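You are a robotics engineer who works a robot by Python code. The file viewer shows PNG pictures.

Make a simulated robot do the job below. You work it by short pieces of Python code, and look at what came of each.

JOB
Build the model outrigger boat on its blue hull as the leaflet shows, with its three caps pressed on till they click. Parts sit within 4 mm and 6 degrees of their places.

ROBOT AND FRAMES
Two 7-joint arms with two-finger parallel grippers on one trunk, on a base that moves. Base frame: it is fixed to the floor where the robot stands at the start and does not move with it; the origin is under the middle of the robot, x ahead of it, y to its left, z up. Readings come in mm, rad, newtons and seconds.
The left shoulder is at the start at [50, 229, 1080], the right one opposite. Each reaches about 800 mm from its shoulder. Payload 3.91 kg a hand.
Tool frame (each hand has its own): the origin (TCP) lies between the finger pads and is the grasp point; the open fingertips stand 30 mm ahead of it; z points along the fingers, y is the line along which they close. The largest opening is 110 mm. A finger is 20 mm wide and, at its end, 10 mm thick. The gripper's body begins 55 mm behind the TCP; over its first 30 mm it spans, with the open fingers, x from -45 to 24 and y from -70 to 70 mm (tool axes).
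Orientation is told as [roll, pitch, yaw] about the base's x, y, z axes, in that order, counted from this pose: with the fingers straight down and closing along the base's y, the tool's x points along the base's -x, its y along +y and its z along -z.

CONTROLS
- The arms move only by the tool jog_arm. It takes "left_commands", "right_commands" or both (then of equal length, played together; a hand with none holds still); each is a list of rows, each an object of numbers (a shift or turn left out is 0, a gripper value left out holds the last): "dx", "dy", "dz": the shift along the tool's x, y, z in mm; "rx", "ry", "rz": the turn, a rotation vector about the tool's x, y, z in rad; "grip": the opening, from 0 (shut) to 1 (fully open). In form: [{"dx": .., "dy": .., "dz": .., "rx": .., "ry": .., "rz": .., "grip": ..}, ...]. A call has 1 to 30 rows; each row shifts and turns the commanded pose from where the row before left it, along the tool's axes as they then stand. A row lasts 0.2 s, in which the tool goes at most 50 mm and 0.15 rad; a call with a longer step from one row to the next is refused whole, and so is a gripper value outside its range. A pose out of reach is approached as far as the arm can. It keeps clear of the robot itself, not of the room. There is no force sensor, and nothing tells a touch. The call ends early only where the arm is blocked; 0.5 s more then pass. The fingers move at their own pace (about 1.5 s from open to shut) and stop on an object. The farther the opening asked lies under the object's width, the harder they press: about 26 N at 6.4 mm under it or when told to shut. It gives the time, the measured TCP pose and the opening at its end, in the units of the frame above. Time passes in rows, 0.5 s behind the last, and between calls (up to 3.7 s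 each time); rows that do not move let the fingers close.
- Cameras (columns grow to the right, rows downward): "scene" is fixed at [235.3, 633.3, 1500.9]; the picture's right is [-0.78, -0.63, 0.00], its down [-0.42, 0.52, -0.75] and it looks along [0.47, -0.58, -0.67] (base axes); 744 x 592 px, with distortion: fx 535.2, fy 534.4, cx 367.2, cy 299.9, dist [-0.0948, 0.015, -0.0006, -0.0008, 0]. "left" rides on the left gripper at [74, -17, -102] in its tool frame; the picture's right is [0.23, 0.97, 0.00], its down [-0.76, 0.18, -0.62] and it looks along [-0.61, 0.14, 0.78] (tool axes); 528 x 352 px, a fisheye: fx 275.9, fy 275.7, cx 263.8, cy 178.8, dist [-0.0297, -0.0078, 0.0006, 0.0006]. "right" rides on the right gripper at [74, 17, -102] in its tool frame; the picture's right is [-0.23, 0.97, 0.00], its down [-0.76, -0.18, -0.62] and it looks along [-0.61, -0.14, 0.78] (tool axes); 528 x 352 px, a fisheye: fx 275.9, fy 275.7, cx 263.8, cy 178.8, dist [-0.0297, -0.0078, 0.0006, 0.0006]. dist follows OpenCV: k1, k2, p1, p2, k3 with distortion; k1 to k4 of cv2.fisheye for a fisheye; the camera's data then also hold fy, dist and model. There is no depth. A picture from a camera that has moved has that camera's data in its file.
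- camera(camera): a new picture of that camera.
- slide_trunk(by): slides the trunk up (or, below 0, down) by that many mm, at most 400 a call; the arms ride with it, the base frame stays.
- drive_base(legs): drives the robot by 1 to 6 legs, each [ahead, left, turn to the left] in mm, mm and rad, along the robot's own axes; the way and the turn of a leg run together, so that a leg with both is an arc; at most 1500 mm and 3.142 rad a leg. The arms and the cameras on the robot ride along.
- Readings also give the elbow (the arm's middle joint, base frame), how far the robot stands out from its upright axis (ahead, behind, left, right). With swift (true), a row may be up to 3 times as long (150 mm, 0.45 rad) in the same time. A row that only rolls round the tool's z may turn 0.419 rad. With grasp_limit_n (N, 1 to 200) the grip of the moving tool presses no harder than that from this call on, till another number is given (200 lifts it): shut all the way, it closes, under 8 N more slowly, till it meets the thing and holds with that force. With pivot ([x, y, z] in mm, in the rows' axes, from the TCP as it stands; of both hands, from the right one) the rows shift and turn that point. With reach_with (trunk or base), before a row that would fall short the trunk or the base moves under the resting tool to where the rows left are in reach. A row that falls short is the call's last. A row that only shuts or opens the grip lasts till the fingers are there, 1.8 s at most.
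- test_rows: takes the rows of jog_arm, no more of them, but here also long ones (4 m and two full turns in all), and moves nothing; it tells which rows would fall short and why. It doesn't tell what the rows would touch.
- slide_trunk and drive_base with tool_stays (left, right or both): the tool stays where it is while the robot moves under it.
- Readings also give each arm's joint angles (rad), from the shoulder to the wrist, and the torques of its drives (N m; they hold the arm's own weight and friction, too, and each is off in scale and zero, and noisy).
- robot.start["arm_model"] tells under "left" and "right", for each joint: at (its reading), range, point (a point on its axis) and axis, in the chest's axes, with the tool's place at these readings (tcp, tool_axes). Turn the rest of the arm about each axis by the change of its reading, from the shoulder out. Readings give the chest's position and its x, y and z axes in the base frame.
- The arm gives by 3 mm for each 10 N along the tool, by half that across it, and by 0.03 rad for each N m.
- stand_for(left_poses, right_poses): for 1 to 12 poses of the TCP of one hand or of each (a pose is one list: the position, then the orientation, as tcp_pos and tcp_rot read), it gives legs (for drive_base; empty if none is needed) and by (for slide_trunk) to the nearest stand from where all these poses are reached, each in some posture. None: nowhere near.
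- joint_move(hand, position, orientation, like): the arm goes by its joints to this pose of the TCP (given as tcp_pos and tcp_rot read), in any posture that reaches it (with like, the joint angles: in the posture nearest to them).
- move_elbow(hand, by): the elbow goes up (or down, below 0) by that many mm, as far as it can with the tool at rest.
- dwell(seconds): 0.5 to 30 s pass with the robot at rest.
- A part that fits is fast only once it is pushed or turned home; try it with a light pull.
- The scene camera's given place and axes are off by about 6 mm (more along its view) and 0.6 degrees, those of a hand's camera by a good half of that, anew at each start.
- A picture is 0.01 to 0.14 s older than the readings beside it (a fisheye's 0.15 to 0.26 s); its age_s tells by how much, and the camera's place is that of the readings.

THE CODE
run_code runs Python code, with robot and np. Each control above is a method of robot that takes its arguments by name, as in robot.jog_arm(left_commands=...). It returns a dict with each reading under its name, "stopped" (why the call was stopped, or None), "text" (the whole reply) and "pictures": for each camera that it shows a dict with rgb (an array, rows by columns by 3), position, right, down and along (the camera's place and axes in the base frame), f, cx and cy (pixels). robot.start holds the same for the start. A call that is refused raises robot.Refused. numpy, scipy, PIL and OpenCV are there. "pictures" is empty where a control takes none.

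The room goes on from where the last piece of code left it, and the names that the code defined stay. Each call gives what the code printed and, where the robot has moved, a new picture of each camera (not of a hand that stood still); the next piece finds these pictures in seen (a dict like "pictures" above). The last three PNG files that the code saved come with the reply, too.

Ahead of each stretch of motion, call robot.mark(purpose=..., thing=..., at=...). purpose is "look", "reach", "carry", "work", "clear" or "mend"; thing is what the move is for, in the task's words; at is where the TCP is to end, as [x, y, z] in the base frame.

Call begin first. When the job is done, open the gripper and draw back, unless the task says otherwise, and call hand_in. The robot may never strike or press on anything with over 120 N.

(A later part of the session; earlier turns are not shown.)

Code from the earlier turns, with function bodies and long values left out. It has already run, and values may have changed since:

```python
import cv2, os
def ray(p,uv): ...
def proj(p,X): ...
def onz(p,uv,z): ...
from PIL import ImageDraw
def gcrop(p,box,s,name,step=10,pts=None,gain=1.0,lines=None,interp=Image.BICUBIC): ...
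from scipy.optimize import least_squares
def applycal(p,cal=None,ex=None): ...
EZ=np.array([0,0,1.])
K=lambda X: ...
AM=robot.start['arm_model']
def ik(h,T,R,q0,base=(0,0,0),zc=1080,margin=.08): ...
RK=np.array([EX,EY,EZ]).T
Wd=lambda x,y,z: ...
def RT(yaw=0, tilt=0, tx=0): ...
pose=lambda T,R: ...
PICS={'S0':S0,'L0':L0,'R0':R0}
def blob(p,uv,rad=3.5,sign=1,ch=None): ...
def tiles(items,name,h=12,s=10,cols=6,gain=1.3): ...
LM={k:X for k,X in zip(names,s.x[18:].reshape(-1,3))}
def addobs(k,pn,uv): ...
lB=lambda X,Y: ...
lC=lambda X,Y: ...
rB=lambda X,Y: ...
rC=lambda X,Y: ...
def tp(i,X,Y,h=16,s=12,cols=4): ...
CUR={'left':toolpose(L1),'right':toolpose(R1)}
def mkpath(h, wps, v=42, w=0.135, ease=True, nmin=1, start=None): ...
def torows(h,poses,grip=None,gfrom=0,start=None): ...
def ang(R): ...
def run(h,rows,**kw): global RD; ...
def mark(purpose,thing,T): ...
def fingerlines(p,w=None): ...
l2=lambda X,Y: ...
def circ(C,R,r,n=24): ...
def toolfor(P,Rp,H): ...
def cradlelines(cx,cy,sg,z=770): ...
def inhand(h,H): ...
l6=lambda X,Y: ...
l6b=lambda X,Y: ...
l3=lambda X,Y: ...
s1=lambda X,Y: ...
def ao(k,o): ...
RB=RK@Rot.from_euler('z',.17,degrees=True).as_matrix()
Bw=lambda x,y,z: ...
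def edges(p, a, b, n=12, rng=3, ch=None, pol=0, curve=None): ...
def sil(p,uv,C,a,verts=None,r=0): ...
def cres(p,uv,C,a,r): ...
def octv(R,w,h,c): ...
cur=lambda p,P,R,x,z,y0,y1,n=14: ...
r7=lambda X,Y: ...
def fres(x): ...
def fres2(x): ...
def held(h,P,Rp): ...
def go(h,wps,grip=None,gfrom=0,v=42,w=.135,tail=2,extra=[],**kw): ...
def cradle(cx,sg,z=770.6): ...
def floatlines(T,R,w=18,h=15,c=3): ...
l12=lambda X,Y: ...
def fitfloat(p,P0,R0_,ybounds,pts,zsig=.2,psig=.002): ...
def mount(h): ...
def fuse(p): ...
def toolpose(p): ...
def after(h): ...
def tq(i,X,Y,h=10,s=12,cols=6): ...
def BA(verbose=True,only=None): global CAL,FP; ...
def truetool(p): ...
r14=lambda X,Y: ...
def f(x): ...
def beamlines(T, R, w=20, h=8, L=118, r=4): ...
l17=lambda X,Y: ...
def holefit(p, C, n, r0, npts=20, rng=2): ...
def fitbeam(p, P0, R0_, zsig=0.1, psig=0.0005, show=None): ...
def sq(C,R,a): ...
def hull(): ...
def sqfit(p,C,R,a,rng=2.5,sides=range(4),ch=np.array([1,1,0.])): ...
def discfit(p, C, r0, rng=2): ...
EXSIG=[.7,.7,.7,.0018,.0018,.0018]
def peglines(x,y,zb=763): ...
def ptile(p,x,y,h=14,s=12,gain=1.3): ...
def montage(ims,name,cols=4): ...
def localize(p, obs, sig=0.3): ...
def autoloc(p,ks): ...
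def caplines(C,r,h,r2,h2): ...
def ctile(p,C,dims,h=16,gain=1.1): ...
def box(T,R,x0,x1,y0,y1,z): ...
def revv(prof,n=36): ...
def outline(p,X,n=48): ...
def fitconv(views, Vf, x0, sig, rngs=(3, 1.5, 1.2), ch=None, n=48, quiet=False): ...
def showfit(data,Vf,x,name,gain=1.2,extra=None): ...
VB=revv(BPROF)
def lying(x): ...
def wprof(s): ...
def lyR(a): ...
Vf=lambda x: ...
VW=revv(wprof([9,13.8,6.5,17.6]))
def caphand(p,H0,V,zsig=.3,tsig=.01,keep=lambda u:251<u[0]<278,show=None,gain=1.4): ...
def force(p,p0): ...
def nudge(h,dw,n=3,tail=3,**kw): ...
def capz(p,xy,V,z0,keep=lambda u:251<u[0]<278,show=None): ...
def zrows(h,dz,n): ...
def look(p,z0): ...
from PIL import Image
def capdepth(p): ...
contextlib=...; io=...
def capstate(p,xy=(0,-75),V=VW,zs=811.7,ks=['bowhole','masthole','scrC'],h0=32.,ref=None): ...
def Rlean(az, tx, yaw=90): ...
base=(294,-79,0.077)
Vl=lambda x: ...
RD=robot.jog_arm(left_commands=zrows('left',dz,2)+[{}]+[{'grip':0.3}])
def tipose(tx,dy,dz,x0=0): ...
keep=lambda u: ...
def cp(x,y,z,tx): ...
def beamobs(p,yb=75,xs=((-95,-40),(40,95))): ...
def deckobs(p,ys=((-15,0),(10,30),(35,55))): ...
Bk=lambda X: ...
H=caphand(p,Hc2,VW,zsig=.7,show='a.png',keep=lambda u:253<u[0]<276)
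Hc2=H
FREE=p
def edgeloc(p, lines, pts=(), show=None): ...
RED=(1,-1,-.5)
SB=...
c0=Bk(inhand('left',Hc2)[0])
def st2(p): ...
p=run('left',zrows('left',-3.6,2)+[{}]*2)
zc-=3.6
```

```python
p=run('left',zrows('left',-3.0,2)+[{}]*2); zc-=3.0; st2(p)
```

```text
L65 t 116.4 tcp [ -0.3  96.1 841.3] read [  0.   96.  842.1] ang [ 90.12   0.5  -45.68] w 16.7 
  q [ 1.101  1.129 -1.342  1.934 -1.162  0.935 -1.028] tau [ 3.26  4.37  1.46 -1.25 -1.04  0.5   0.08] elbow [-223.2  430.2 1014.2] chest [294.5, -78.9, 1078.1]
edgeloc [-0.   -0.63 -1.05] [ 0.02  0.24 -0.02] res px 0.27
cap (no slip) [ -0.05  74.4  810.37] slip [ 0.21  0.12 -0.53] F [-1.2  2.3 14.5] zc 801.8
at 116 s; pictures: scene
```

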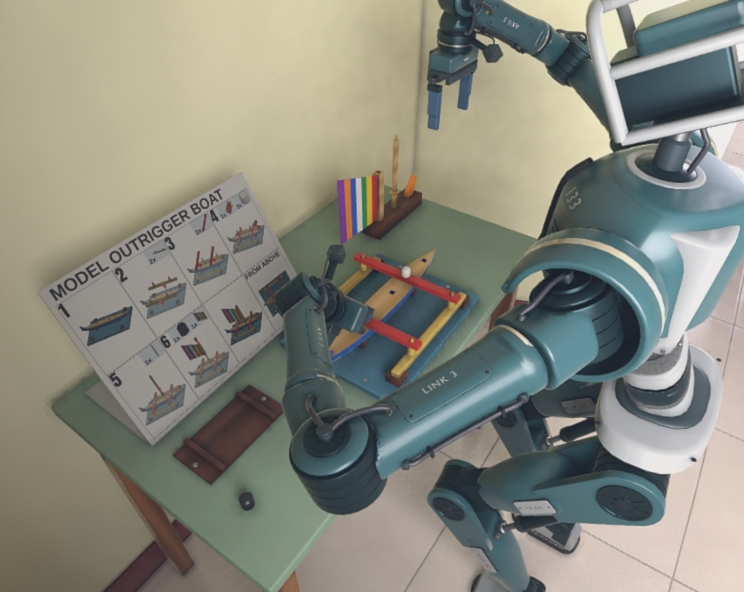

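```python
mark('work','white cap: check it with a light pull',CUR['left'][0]+[0,0,3])
p=run('left',zrows('left',7.8,2)+[{}]*1); zc+=7.8; st2(p)
p=run('left',[{'grip':0.}]+[{}]*2+zrows('left',4.5,4)+[{}]*2,grasp_limit_n=1.6); zc+=4.5; st2(p)
for n in ['L63','L64','L65','L66','L67']:
    q=PICS[n]; x,data=fitconv([(q,lambda u:253<u[0]<276)],lambda x:Bw(x[0],74.45+x[1],x[2])+VW,[0,0,811],[.5,.02,5],n=80,quiet=True); print(n,x.round(2))
montage([gcrop(PICS[n],(225,105,305,185),5,None,gain=1.2) for n in ['L65','L66','L67']],'a.png',cols=3)
```

```text
L66 t 117.1 tcp [ -0.4  95.2 841.8] read [  0.1  95.7 842.3] ang [ 90.32   0.38 -45.07] w 16.7 
  q [ 1.108  1.127 -1.344  1.941 -1.175  0.941 -1.009] tau [ 7.44  3.32  6.35  0.92 -0.02 -0.12  0.26] elbow [-222.2  428.7 1014.3] chest [294.8, -79.1, 1076.9]
edgeloc [-0.24 -0.06 -1.23] [0.04 0.12 0.04] res px 0.28
cap (no slip) [ -0.09  74.41 810.42] slip [ 0.19  0.12 -0.54] F [-0.4  0.1  2.5] zc 809.5999999999999
L67 t 119.0 tcp [ -0.5  95.6 845.8] read [ -1.   96.4 846.1] ang [ 90.26   0.28 -44.99] w 17.3 
  q [ 1.115  1.129 -1.34   1.946 -1.176  0.948 -0.998] tau [ 8.35  4.04  8.48  2.01  0.49 -0.64  0.09] elbow [-223.   430.4 1014.8] chest [295.0, -78.9, 1077.2]
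edgeloc [ 0.04 -0.41 -1.88] [ 0.02  0.18 -0.08] res px 0.2
cap (no slip) [ -0.16  74.5  813.77] slip [-1.42 -0.25  0.49] F [-0.8  1.1 -1.9] zc 814.0999999999999
L63 [  0.13   0.   811.17]
L64 [ -0.28   0.   810.29]
L65 [ -0.29   0.   810.16]
L66 [ -0.28   0.   810.41]
L67 [ -0.29   0.01 810.11]
at 119 s; pictures: scene, left, a.png
```

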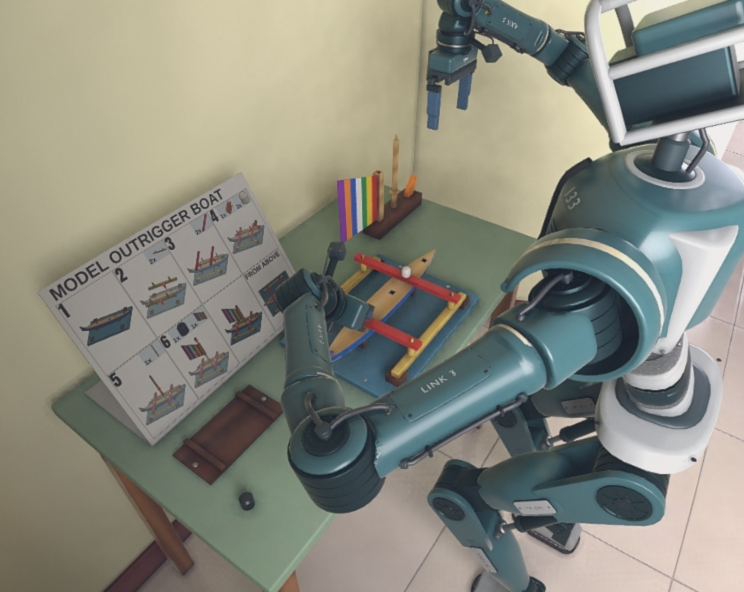

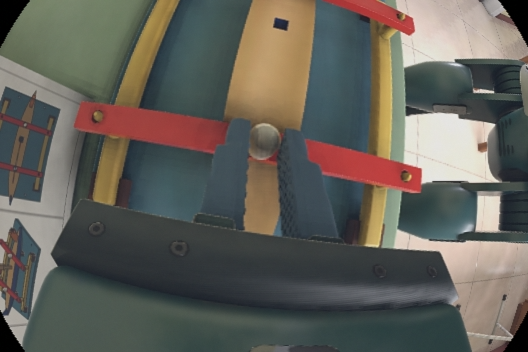

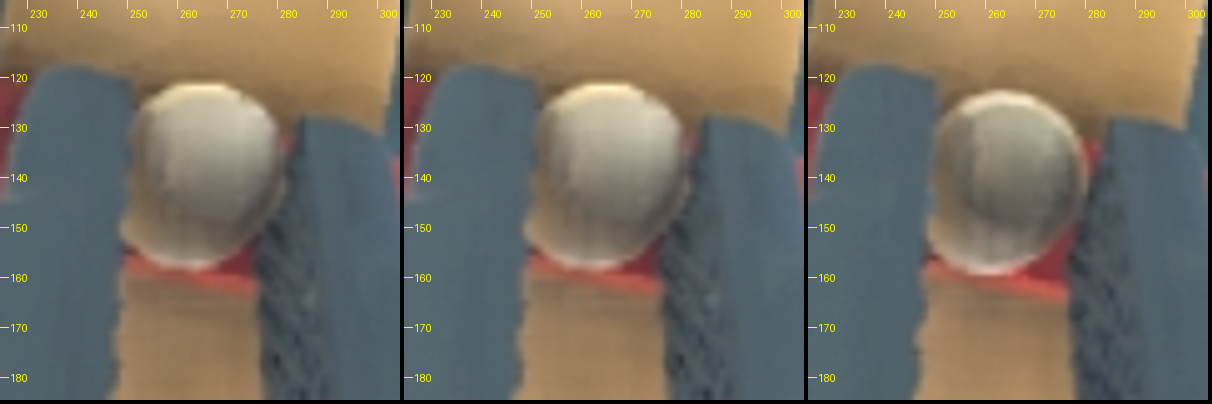

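```python
C=Wd(191,-415,795); ims=[];names=[]
for n,q in PICS.items():
    uv=proj(q,C); d=C-q['position']
    if d@q['along']>0 and 20<uv[0]<q['rgb'].shape[1]-20 and 20<uv[1]<q['rgb'].shape[0]-20:
        print(n,uv.round(0),K(q['position']),round(np.linalg.norm(d)))
```

```text
S0 [411. 184.] [-409.9  653.7 1495.2] 1412
L0 [ 29. 203.] [-282.8  152.2 1168.1] 828
R0 [236. 258.] [-340.7 -169.5 1197.2] 710
L1 [55. 99.] [  69.   -48.6 1167.3] 536
R1 [292. 134.] [ -32.5 -359.1 1196.9] 463
S1 [411. 184.] [-409.9  653.7 1495.2] 1412
R5 [292. 134.] [ -32.  -359.3 1196.8] 463
S4 [411. 184.] [-409.9  653.7 1495.2] 1412
R7 [292. 134.] [ -32.1 -359.4 1196.8] 463
S5 [411. 184.] [-409.9  653.7 1495.2] 1412
R9 [292. 134.] [ -32.1 -359.2 1196.8] 463
S8 [411. 184.] [-409.9  653.7 1495.2] 1412
R11 [292. 134.] [ -32.2 -359.2 1196.8] 463
S10 [411. 184.] [-409.9  653.7 1495.2] 1412
R14 [200. 153.] [ -38.7 -244.1 1197.4] 494
S13 [411. 184.] [-409.9  653.7 1495.2] 1412
S15 [411. 184.] [-409.9  653.7 1495.2] 1412
S16 [411. 184.] [-409.9  653.7 1495.2] 1412
R18 [200. 153.] [ -39.  -244.  1197.6] 494
S17 [411. 184.] [-409.9  653.7 1495.2] 1412
R21 [200. 153.] [ -39.1 -244.  1197.6] 494
S20 [411. 184.] [-409.9  653.7 1495.2] 1412
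R23 [200. 153.] [ -38.9 -244.  1197.7] 494
R25 [200. 153.] [ -39.  -243.9 1197.6] 494
R27 [200. 153.] [ -39.  -243.9 1197.6] 494
S26 [411. 184.] [-409.9  653.7 1495.2] 1412
R30 [200. 153.] [ -38.8 -244.1 1197.6] 494
R32 [200. 153.] [ -39.  -243.9 1197.6] 494
R34 [200. 154.] [ -39.6 -243.1 1197.4] 495
S33 [411. 184.] [-409.9  653.7 1495.2] 1412
R36 [200. 154.] [ -39.6 -243.1 1197.4] 495
S35 [411. 184.] [-409.9  653.7 1495.2] 1412
S38 [411. 184.] [-409.9  653.7 1495.2] 1412
R40 [200. 154.] [ -39.6 -243.1 1197.4] 495
at 119 s; pictures: none, as the robot has not moved
```

```python
def avg(names):
    q=dict(PICS[names[0]]); q['rgb']=np.clip(np.mean([PICS[n]['rgb'].astype(float) for n in names],0)+.5,0,255).astype(np.uint8); return q
RA=avg(['R1','R5','R7','R9','R11']); RBb=avg(['R14','R18','R21','R23','R25','R27','R30','R32'])
ims=[]
for q,h in((RA,35),(RBb,35),(PICS['L1'],35),(PICS['S0'],22)):
    u_,v_=np.round(proj(q,C)).astype(int); ims.append(gcrop(q,(u_-h,v_-h,u_+h,v_+h),280/h,None,step=10,gain=1.1))
montage(ims,'a.png',cols=2)
gcrop(RA,(130,20,350,200),5,'b.png',step=20)
```

```text
at 119 s; pictures: a.png, b.png
```

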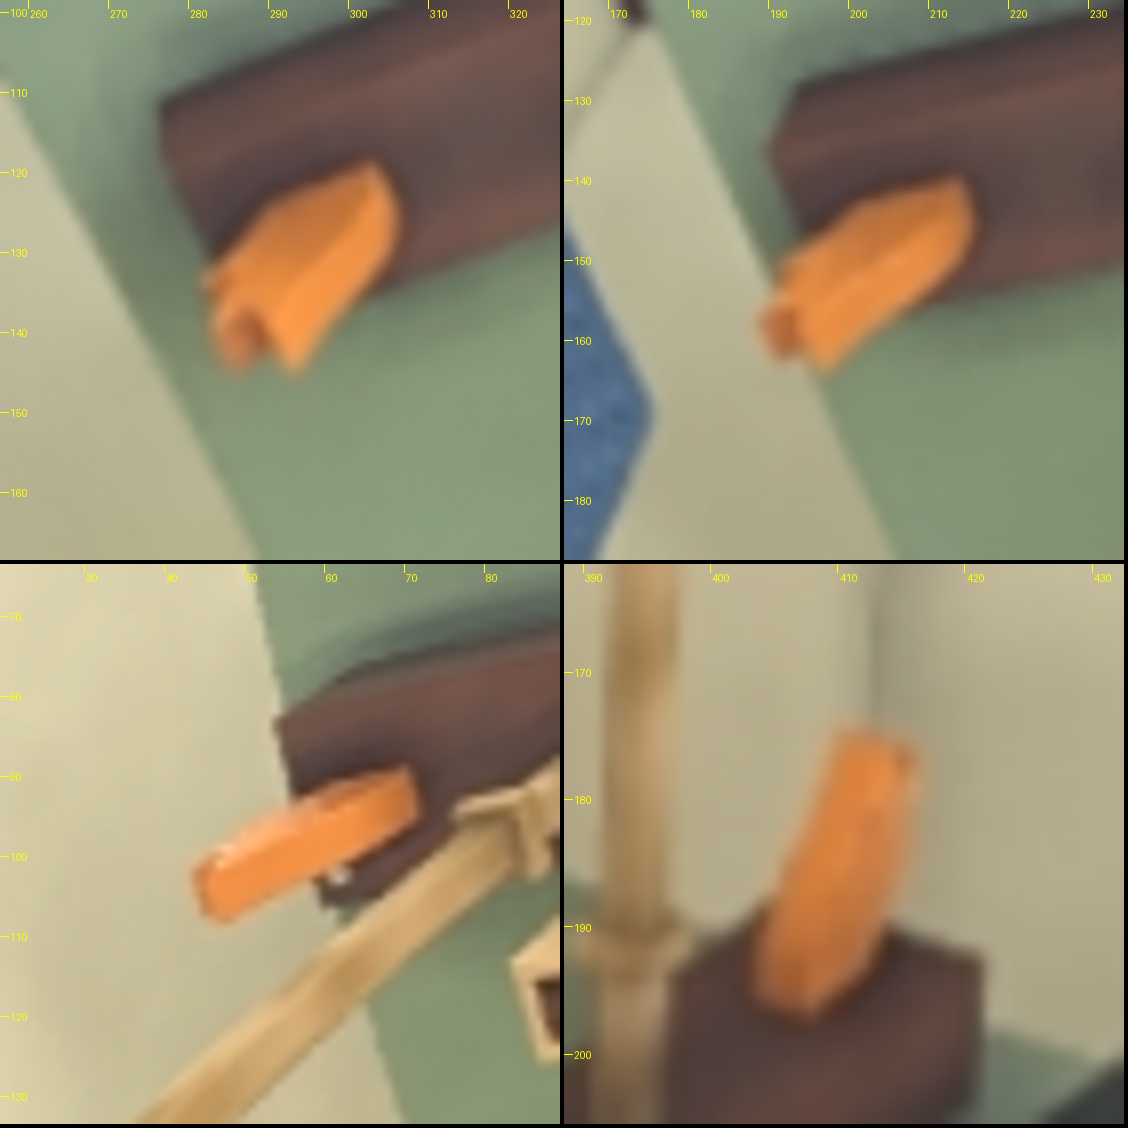

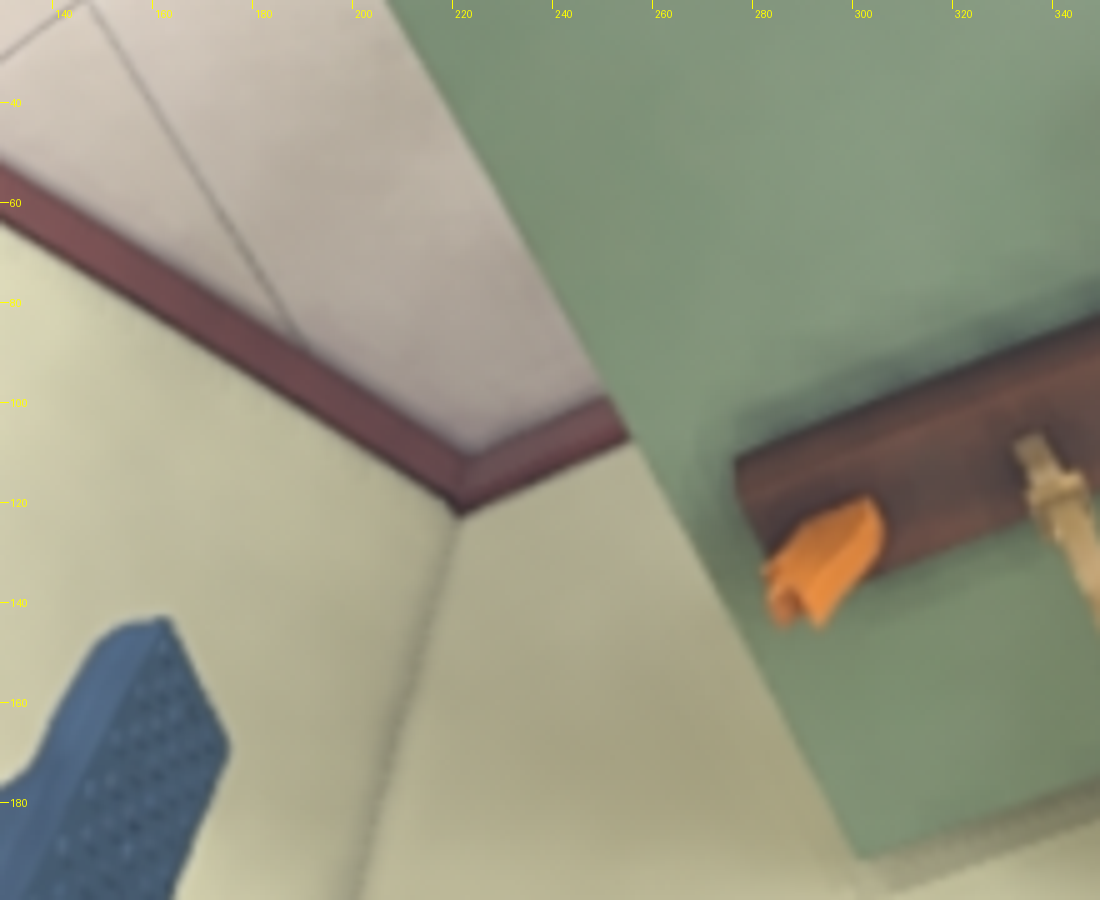

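```python
def rect(q,O,a,b,ra,rb,s=5,gain=1.2,step=10,lines=None):
    # picture q seen on the plane O + i*a + j*b ; a to the right, b up
    I,J=np.meshgrid(np.arange(ra[0],ra[1],1/s),np.arange(rb[1],rb[0],-1/s)); X=O+I[...,None]*a+J[...,None]*b
    uv=proj(q,X.reshape(-1,3)).reshape(I.shape+(2,)).astype(np.float32)
    im=cv2.remap(q['rgb'],uv[...,0],uv[...,1],cv2.INTER_CUBIC); im=Image.fromarray(np.clip(im*gain,0,255).astype(np.uint8)); d=ImageDraw.Draw(im)
    for i in range(int(np.ceil(ra[0]/step))*step,ra[1],step):
        d.text(((i-ra[0])*s+2,2),str(i),fill=(255,255,0))
        for j in range(int(np.ceil(rb[0]/step))*step,rb[1],step):
            X_,Y_=(i-ra[0])*s,(rb[1]-j)*s; d.line([X_-2,Y_,X_+2,Y_],fill=(0,255,255)); d.line([X_,Y_-2,X_,Y_+2],fill=(0,255,255))
    for j in range(int(np.ceil(rb[0]/step))*step,rb[1],step): d.text((2,(rb[1]-j)*s-5),str(j),fill=(255,255,0))
    for L in lines or []: d.line([((i-ra[0])*s,(rb[1]-j)*s) for i,j in L],fill=(255,0,255))
    return im
EX,EY=RK[:,0],RK[:,1]
qs=[RA,RBb,PICS['R0'],PICS['L0'],PICS['L51'],PICS['L39']]
montage([rect(q,Wd(184,0,0),EY,EZ,(-460,-380),(750,840),s=5) for q in qs],'a.png',cols=3)
```

```text
at 119 s; pictures: a.png
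```

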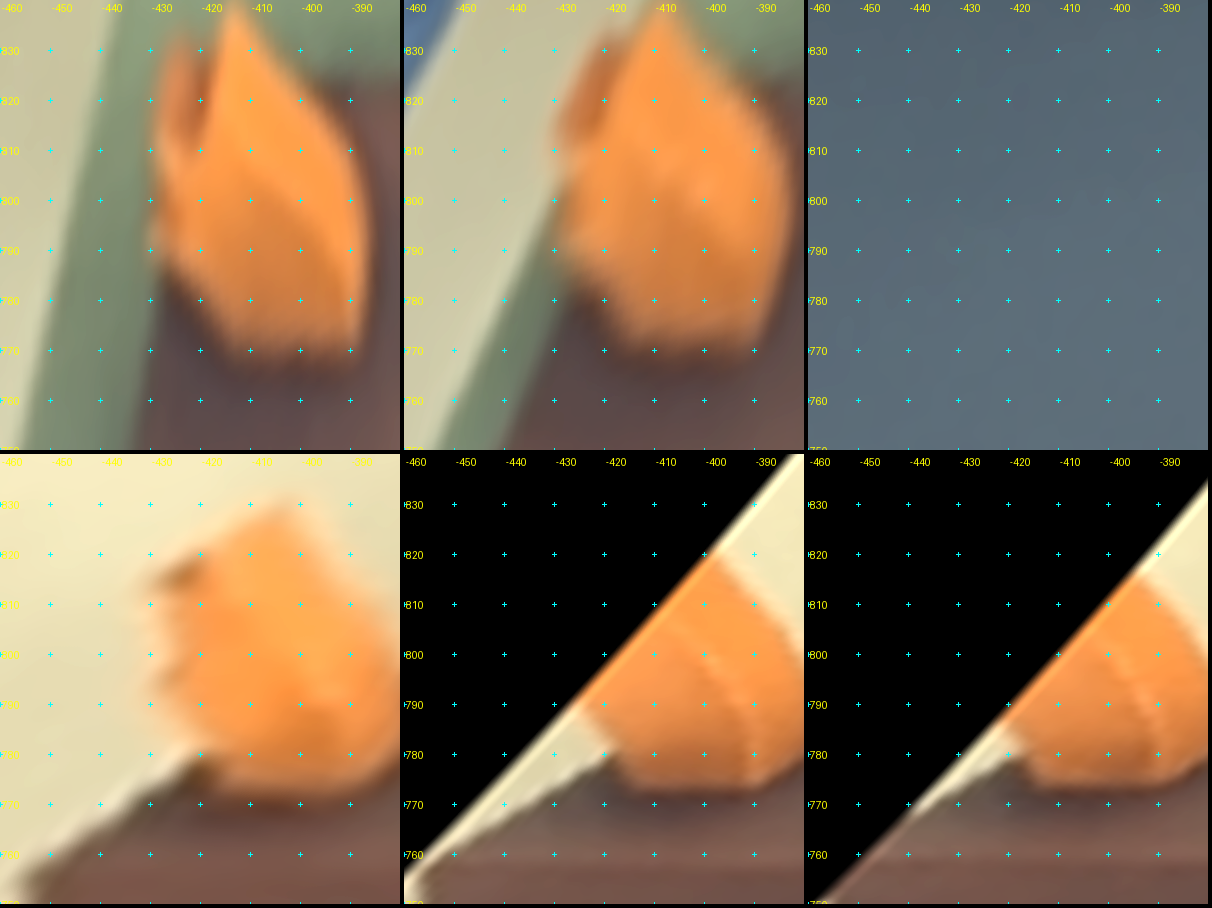

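```python
print({k:K(LM[k]) for k in ['standNL','standNR','slvtop','masttip','mastcollar','sailtop','sailbot']})
qs=[RA,RBb,PICS['L1'],PICS['L0'],PICS['L51'],PICS['S0']]
for z in(765,775):
    montage([rect(q,Wd(0,0,z),-EY,EX,(215,455),(150,230),s=2.5,step=20,gain=1.6) for q in qs],'z%d.png'%z,cols=2)
```

```text
{'standNL': array([ 165.8, -231. ,  738.1]), 'standNR': array([ 165.8, -429.9,  738. ]), 'slvtop': array([ 190.6, -258. ,  901.6]), 'masttip': array([ 190.6, -330.6,  964.4]), 'mastcollar': array([ 197.5, -339.3,  808.7]), 'sailtop': array([ 190.6, -106.7,  949.3]), 'sailbot': array([ 189.8, -111.3,  786.7])}
at 119 s; pictures: z765.png, z775.png
```

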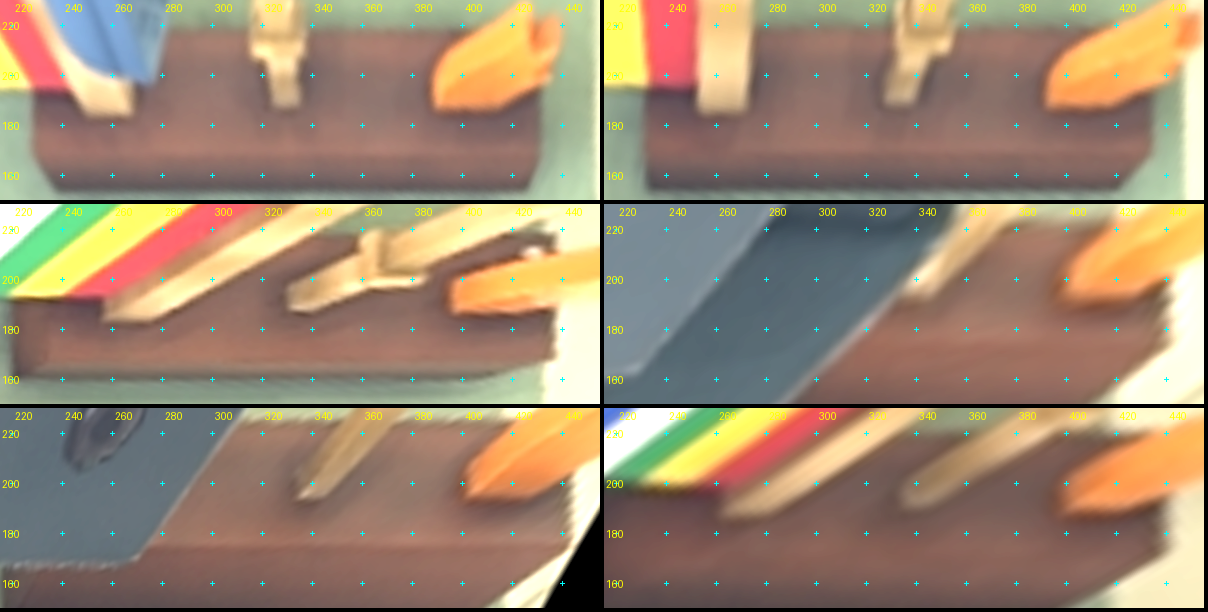

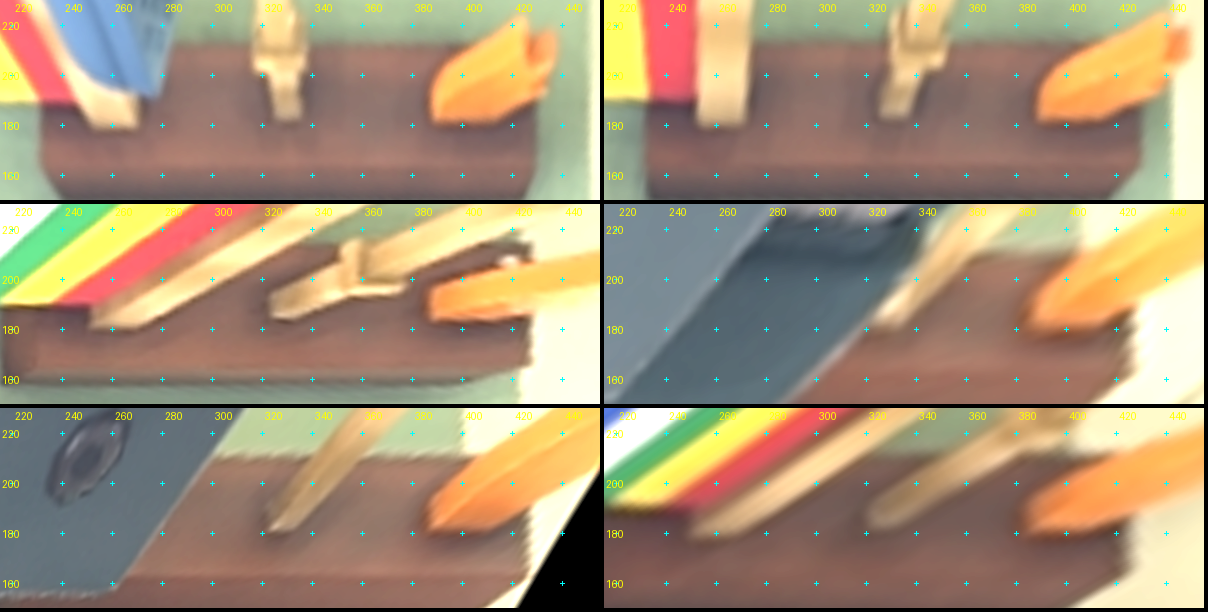

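```python
print('corner floor',K(onz(RA,[222,111],0)), 'wall pt',K(onz(RA,[165,75],0)))
print(VB.max(0),VB.min(0),np.unique(np.c_[np.hypot(VB[:,0],VB[:,1]).round(2),VB[:,2].round(2)],axis=0))
Cb=Wd(-48,444,750)
for n,q in PICS.items():
    uv=proj(q,Cb); d=Cb-q['position']
    if q['cam']=='left' and d@q['along']>0 and 10<uv[0]<518 and 10<uv[1]<200: print(n,uv.round(0),K(q['position']),round(np.linalg.norm(d)))
Vb=lambda x:Wd(x[0],x[1],738.7+x[2])+VB
x,data=fitconv([(PICS['L33'],None),(PICS['L35'],None)],Vb,[-48,444,0],[3,3,.5]); print(x); showfit(data,Vb,x,'a.png',1.3); BK=x
qR=PICS['R40']['q']
for nm,T,R in [('now',*CUR['right']),('hover',Wd(190,-445,865),RT(-90,0,28)),('grasp',Wd(190.5,-417,808.5),RT(-90,0,28)),('place',Wd(0,-166,836),RT(-90,0,28))]:
    qR,e,P=ik('right',T,R,qR,base,1077); print(nm,qR.round(2),round(e,1),'elbow',K(P[3]),'wrist',K(P[5]))
print(np.array(AM['right']['range']).round(2).tolist())
```

```text
corner floor [ 368.9 -774.8    0. ] wall pt [  75.2 -920.5    0. ]
[10. 10. 23.] [-10. -10.   0.] [[ 7.  23. ]
 [ 9.2  0. ]
 [10.   0.8]
 [10.  19. ]]
L0 [391. 155.] [-282.8  152.2 1168.1] 561
L29 [517. 171.] [-114.4   54.9  956.7] 446
L33 [497. 152.] [-82.6 259.5 873.6] 225
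L35 [266. 196.] [-165.4  349.4  916.1] 224
L58 [217. 162.] [-58.9 178.  791.1] 269
L59 [215. 165.] [-59.8 179.3 788.6] 268
fit [ 0.272 -0.838  0.705] mean res px 0.62
[-47.7279 443.1618   0.705 ]
now [ 1.98  0.71 -1.45  1.63 -1.21  1.93 -2.14] 0.0 elbow [-134.3 -485.4 1178.9] wrist [  31.6 -260.4 1289.8]
hover [ 1.47  0.65 -1.5   0.51 -1.14  1.58 -1.73] 0.0 elbow [-103.2 -470.9 1052.8] wrist [ 190.  -534.2 1032.8]
grasp [ 1.37  0.63 -1.5   0.56 -1.13  1.46 -1.71] 0.0 elbow [-103.1 -464.8 1025.8] wrist [ 190.6 -506.2  976.3]
place [ 1.31  0.84 -1.5   1.97 -1.55  1.09 -0.51] 0.0 elbow [-146.8 -516.9 1021.4] wrist [   0.1 -255.2 1003.8]
[[-1.15, 2.97], [-0.4, 2.57], [-2.57, 2.57], [0.03, 2.51], [-2.86, 2.86], [-2.01, 2.01], [-3.0, 3.0]]
at 119 s; pictures: a.png
```

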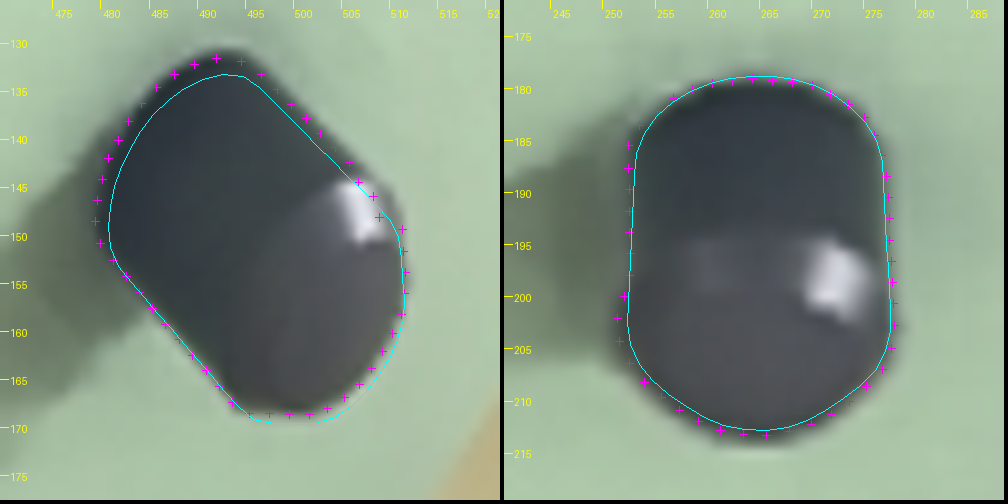

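```python
def run2(rl,rr,**kw):
    global RD
    n=max(len(rl),len(rr)); rl=rl+[{}]*(n-len(rl)); rr=rr+[{}]*(n-len(rr))
    for i in range(0,n,30):
        RD=robot.jog_arm(left_commands=rl[i:i+30],right_commands=rr[i:i+30],**kw)
        if RD['stopped']: print('STOPPED',RD['stopped']); break
    return after('left'),after('right')
def approach(h,wps,fin,v=36,vf=16,w=.135,start=None):
    ps=mkpath(h,wps,v=v,w=w,start=start); return ps+mkpath(h,[fin],v=vf,start=ps[-1],ease=False)
TL,RL=CUR['left']
psL=approach('left',[(TL+RK@[0,22,30],RT(90,0,-45)),(Wd(-12,200,915),RT(90,0,-33)),(Wd(-38,370,905),RT(90,0,-9)),(Wd(-47.7,443.2,852),RT(90))],(Wd(-47.7,443.2,817),RT(90)))
RP=RT(-90,0,28); TP=Wd(190.5,-417,808.5)
psR=approach('right',[(Wd(95,-400,1050),RT(-45,0,13)),(Wd(170,-470,965),RT(-80,0,25)),(TP-90*RP[:,2],RP)],(TP-55*RP[:,2],RP))
rl=torows('left',psL); rr=torows('right',psR,grip=.33,gfrom=1); print(len(rl),len(rr))
n=max(len(rl),len(rr)); t=robot.test_rows(left_commands=rl+[{}]*(n-len(rl)),right_commands=rr+[{}]*(n-len(rr)))['text']; print(t)
if 'every row is in reach' in t:
    mark('clear','white cap on the stern peg',TL+RK@[0,22,30])
    RD=robot.jog_arm(left_commands=[{'grip':0.33}]); print(RD['left_gripper_width'])
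    mark('reach','orange prow piece (right hand) and black cap (left hand)',TP-55*RP[:,2])
    pl,pr=run2(rl+[{}]*3,rr+[{}]*3,grasp_limit_n=200)
    print(RK.T@(CUR['left'][0]-psL[-1][0]),RK.T@(CUR['right'][0]-psR[-1][0]))
    gcrop(pr,(0,0,528,352),2,'a.png',step=50)
```

```text
16 18
every row is in reach
36.2
L68 t 124.1 tcp [-47.6 442.7 818.1] read [-48.  442.9 817.6] ang [89.93 -0.27 -0.03] w 36.2 
  q [ 1.091  1.567 -1.319  1.721 -1.606  1.349 -1.412] tau [ 5.02  8.16  7.44  0.08 -0.04  0.21  0.11] elbow [-339.4  466.7 1075.9] chest [295.6, -79.5, 1082.7]
R69 t 124.1 tcp [ 190.9 -442.6  857.4] read [ 192.  -442.5  857. ] ang [-90.14   0.18  28.03] w 36.4 
  q [ 1.457  0.651 -1.531  0.511 -1.107  1.552 -1.735] tau [11.1   0.58  4.16  0.32  0.39  0.19  0.1 ] elbow [-103.7 -471.2 1052.7] chest [295.6, -79.5, 1082.7]
[ 0.0756 -0.4677  1.0607] [0.4403 0.1788 0.3396]
at 124 s; pictures: scene, right, left, a.png
```

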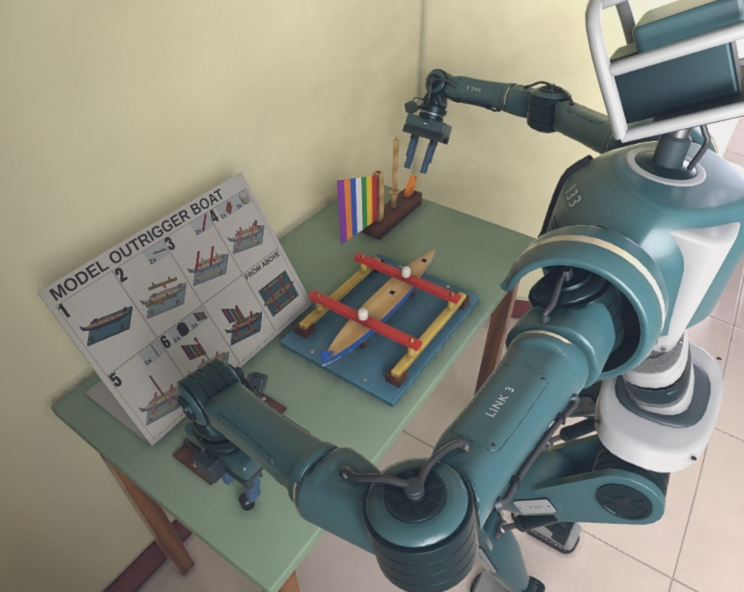

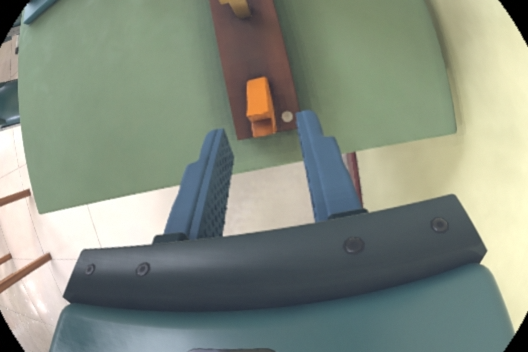

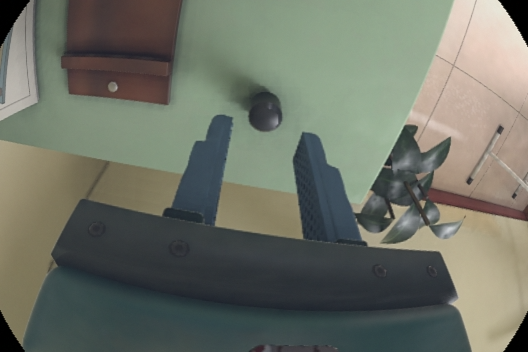

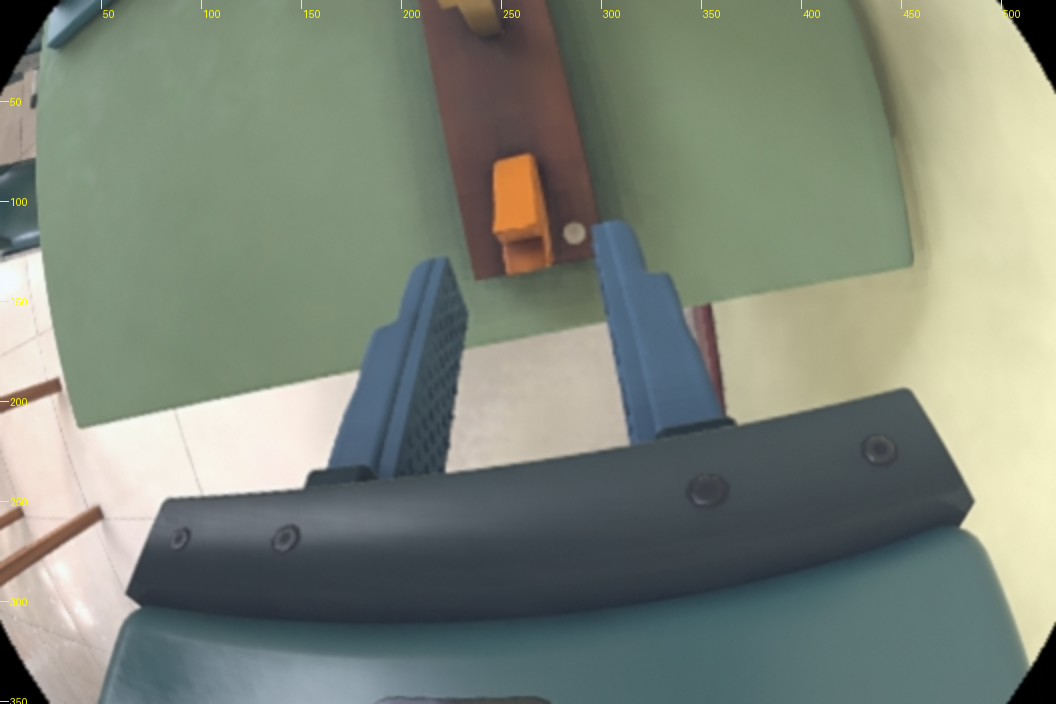

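```python
def bprof(s): return [(s[0]-.8,0),(s[0],.8),(s[0],s[1]),(s[2],s[3])]
Vb2=lambda x:Wd(x[0],x[1],738.7+x[2])+revv(bprof(x[3:]))
x,data=fitconv([(pl,None),(PICS['L35'],None)],Vb2,[-47.7,443.2,0,10.2,19,7,23.5],[3,3,.5,.5,2,2,1]); print(x); showfit(data,Vb2,x,'a.png',1.3); BK=x
gcrop(pr,(215,55,315,155),9,'b.png',step=10)
montage([rect(pr,Wd(0,0,773),EX,EY,(155,225),(-440,-310),s=6,gain=1.4),rect(pr,Wd(0,0,812),EX,EY,(155,225),(-440,-310),s=6,gain=1.2)],'c.png',cols=2)
```

```text
fit [-0.962 -1.098  3.204  0.298  0.055 -0.289  0.172] mean res px 0.21
[-48.6618 442.102    3.2039  10.4984  19.0548   6.7108  23.6717]
at 124 s; pictures: a.png, b.png, c.png
```

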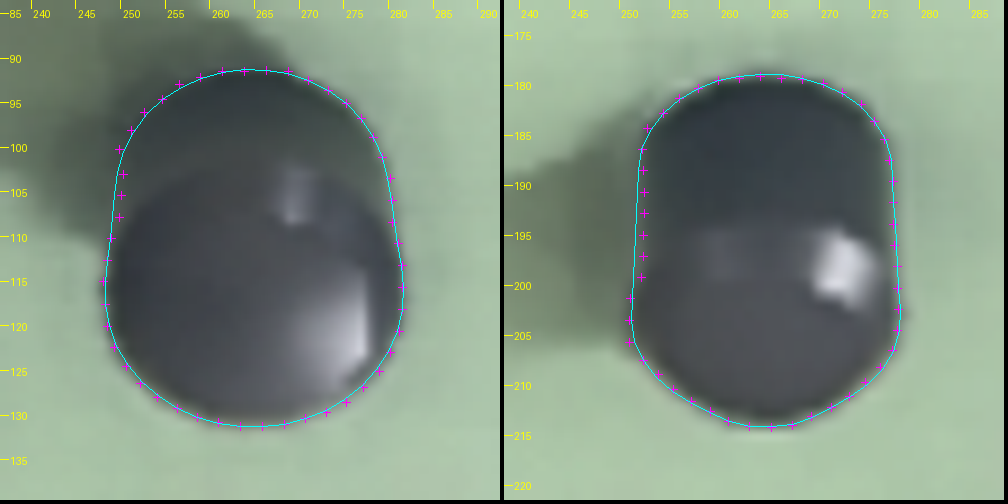

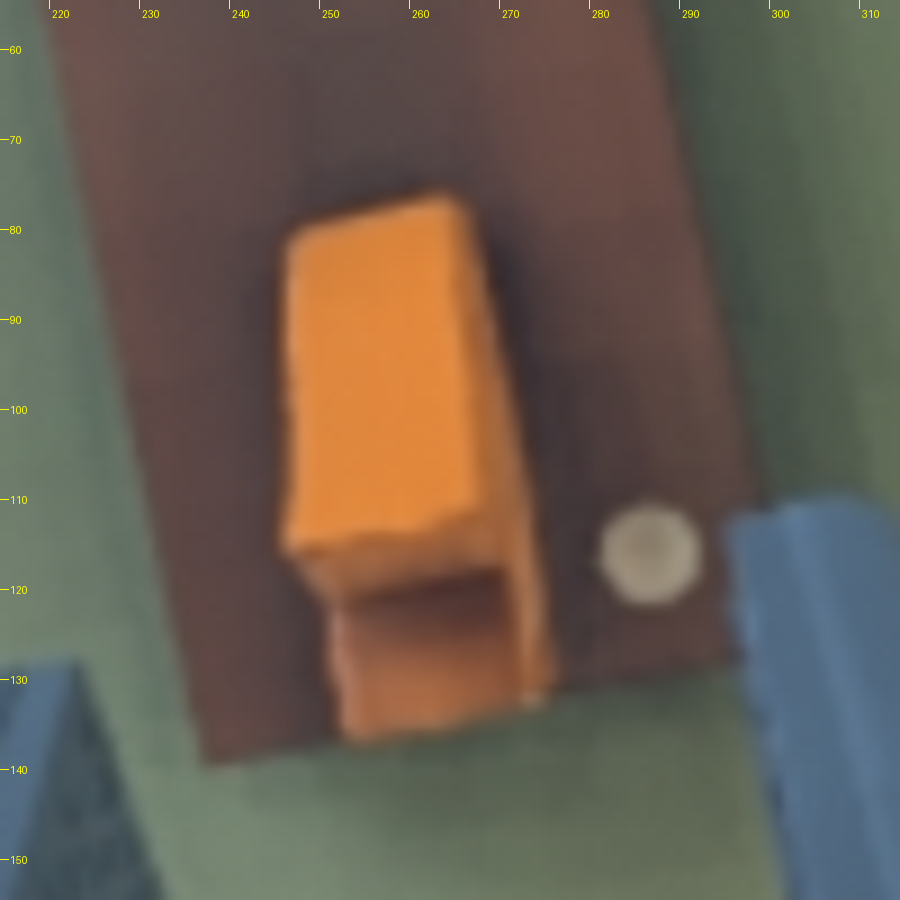

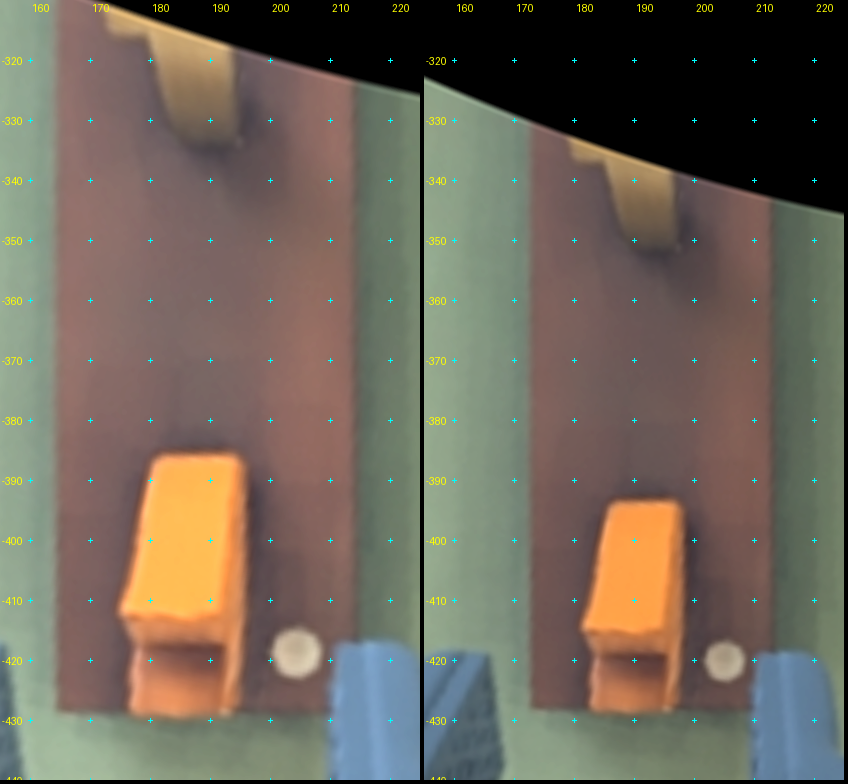

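```python
VB=revv(bprof([10.45,19,6.8,23.7])); Vb=lambda x:Wd(x[0],x[1],738.7+x[2])+VB
x,data=fitconv([(pl,None)],Vb,[-48.3,443,1.5],[3,3,.7]); print(x); BK=x
TLg=Wd(x[0],x[1],738.7+x[2]+38); TP=Wd(189.3,-415.8,808.8)
rl=torows('left',mkpath('left',[(TLg,RT(90))],v=11)); rr=torows('right',mkpath('right',[(TP,RP)],v=14)); print(len(rl),len(rr))
mark('reach','orange prow piece (right hand) and black cap (left hand)',TP)
pl,pr=run2(rl+[{}]*3,rr+[{}]*3)
x,data=fitconv([(pl,None)],Vb,BK,[3,3,.7]); print(x); T,R=CUR['left']; print('cap in tool',R.T@(Wd(x[0],x[1],738.7+x[2])-T))
montage([rect(pr,Wd(0,0,773),EX,EY,(155,225),(-440,-310),s=6,gain=1.4),rect(pr,Wd(0,0,812),EX,EY,(155,225),(-440,-310),s=6,gain=1.2)],'c.png',cols=2)
```

```text
fit [-0.214 -1.44   2.979] mean res px 0.18
[-48.514  441.5603   4.4789]
5 5
L70 t 125.8 tcp [-48.4 442.  781.9] read [-47.9 442.2 781.4] ang [89.89  0.37 -0.17] w 36.2 
  q [ 1.026  1.541 -1.361  1.696 -1.628  1.234 -1.408] tau [ 5.03  9.01  7.11  0.11 -0.04  0.18  0.13] elbow [-333.7  468.6 1067.6] chest [295.6, -79.5, 1082.7]
R71 t 125.8 tcp [ 189.2 -416.3  808.1] read [ 190.  -415.2  807.1] ang [-89.72   0.02  28.03] w 36.4 
  q [ 1.368  0.637 -1.524  0.578 -1.107  1.443 -1.714] tau [11.47  2.55  4.56  0.19  0.39  0.21  0.09] elbow [-102.6 -467.1 1029.1] chest [295.6, -79.5, 1082.7]
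fit [-0.245  0.918 -0.307] mean res px 0.26
[-48.7593 442.478    4.1722]
cap in tool [-0.5593  0.5959 39.0502]
at 126 s; pictures: scene, right, left, c.png
```

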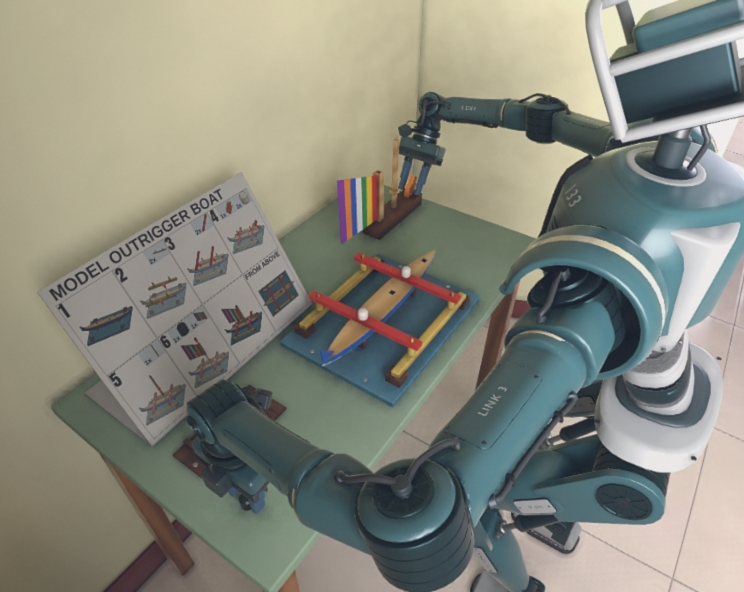

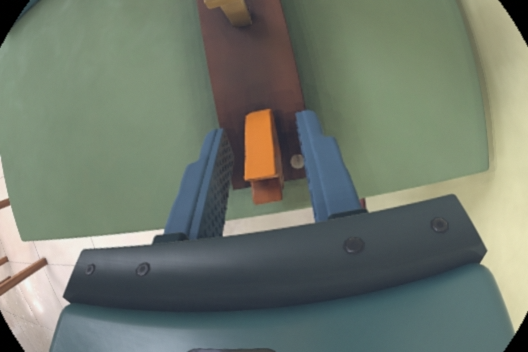

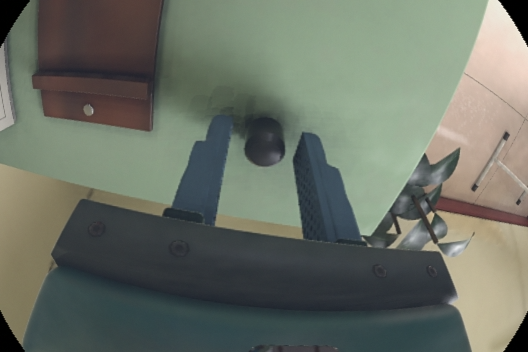

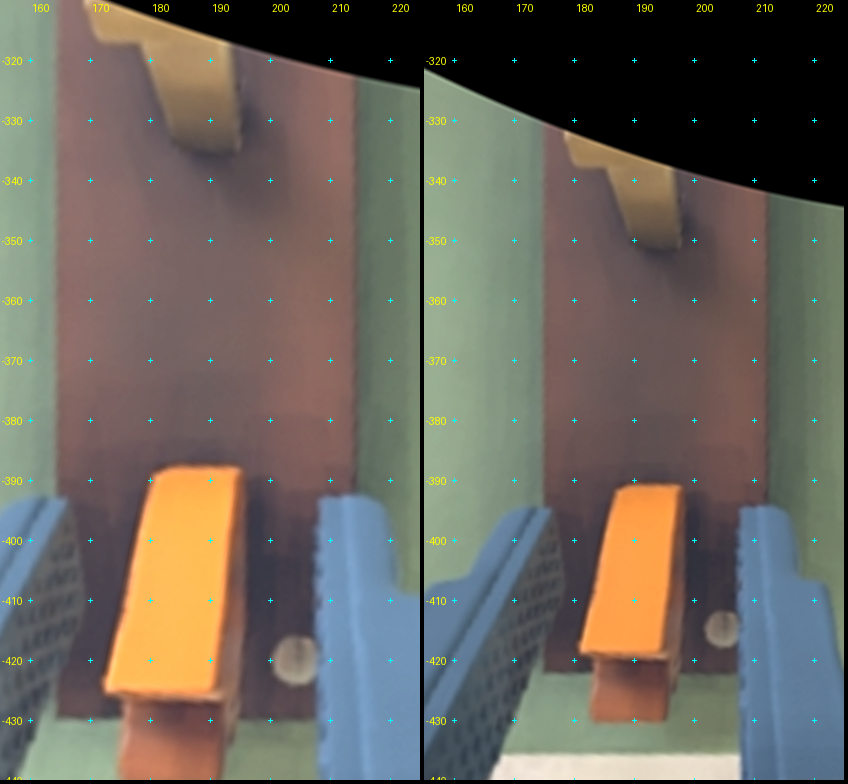

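```python
T,R=CUR['left']; d=R.T@(RK@np.array([-.4,.5,-2.5]))
pl,pr=run2([dict(dx=float(d[0]),dy=float(d[1]),dz=float(d[2]),grip=0.),{'grip':0.},{}],[{'grip':0.},{'grip':0.},{}])
x,data=fitconv([(pl,lambda u:250<u[0]<278)],Vb,BK,[3,3,.7]); print(x); T,R=CUR['left']; print('cap in tool',R.T@(Wd(x[0],x[1],738.7+x[2])-T)); showfit(data,Vb,x,'a.png',1.5)
montage([rect(pr,Wd(0,0,773),EX,EY,(155,225),(-440,-310),s=6,gain=1.4),rect(pr,Wd(0,0,812),EX,EY,(155,225),(-440,-310),s=6,gain=1.2)],'c.png',cols=2)
```

```text
L72 t 126.7 tcp [-47.7 442.9 779.8] read [-47.7 442.7 779.6] ang [90.02  0.43 -0.13] w 21.0 
  q [ 1.023  1.541 -1.363  1.693 -1.628  1.227 -1.41 ] tau [ 4.18  7.46  6.13 -0.44 -0.15  0.29  0.19] elbow [-333.7  468.6 1067.6] chest [295.5, -79.7, 1082.7]
R73 t 126.7 tcp [ 189.2 -416.6  808.2] read [ 190.  -415.5  807.2] ang [-89.72   0.03  28.04] w 12.1 
  q [ 1.368  0.637 -1.524  0.578 -1.107  1.445 -1.714] tau [11.    1.75  4.45  0.15  0.36  0.17  0.1 ] elbow [-102.6 -467.1 1029.1] chest [295.5, -79.7, 1082.7]
fit [ 1.421  1.4   -1.155] mean res px 0.26
[-47.0927 442.9605   3.3242]
cap in tool [-0.1653 -0.3638 37.7387]
at 127 s; pictures: scene, right, left, a.png, c.png
```

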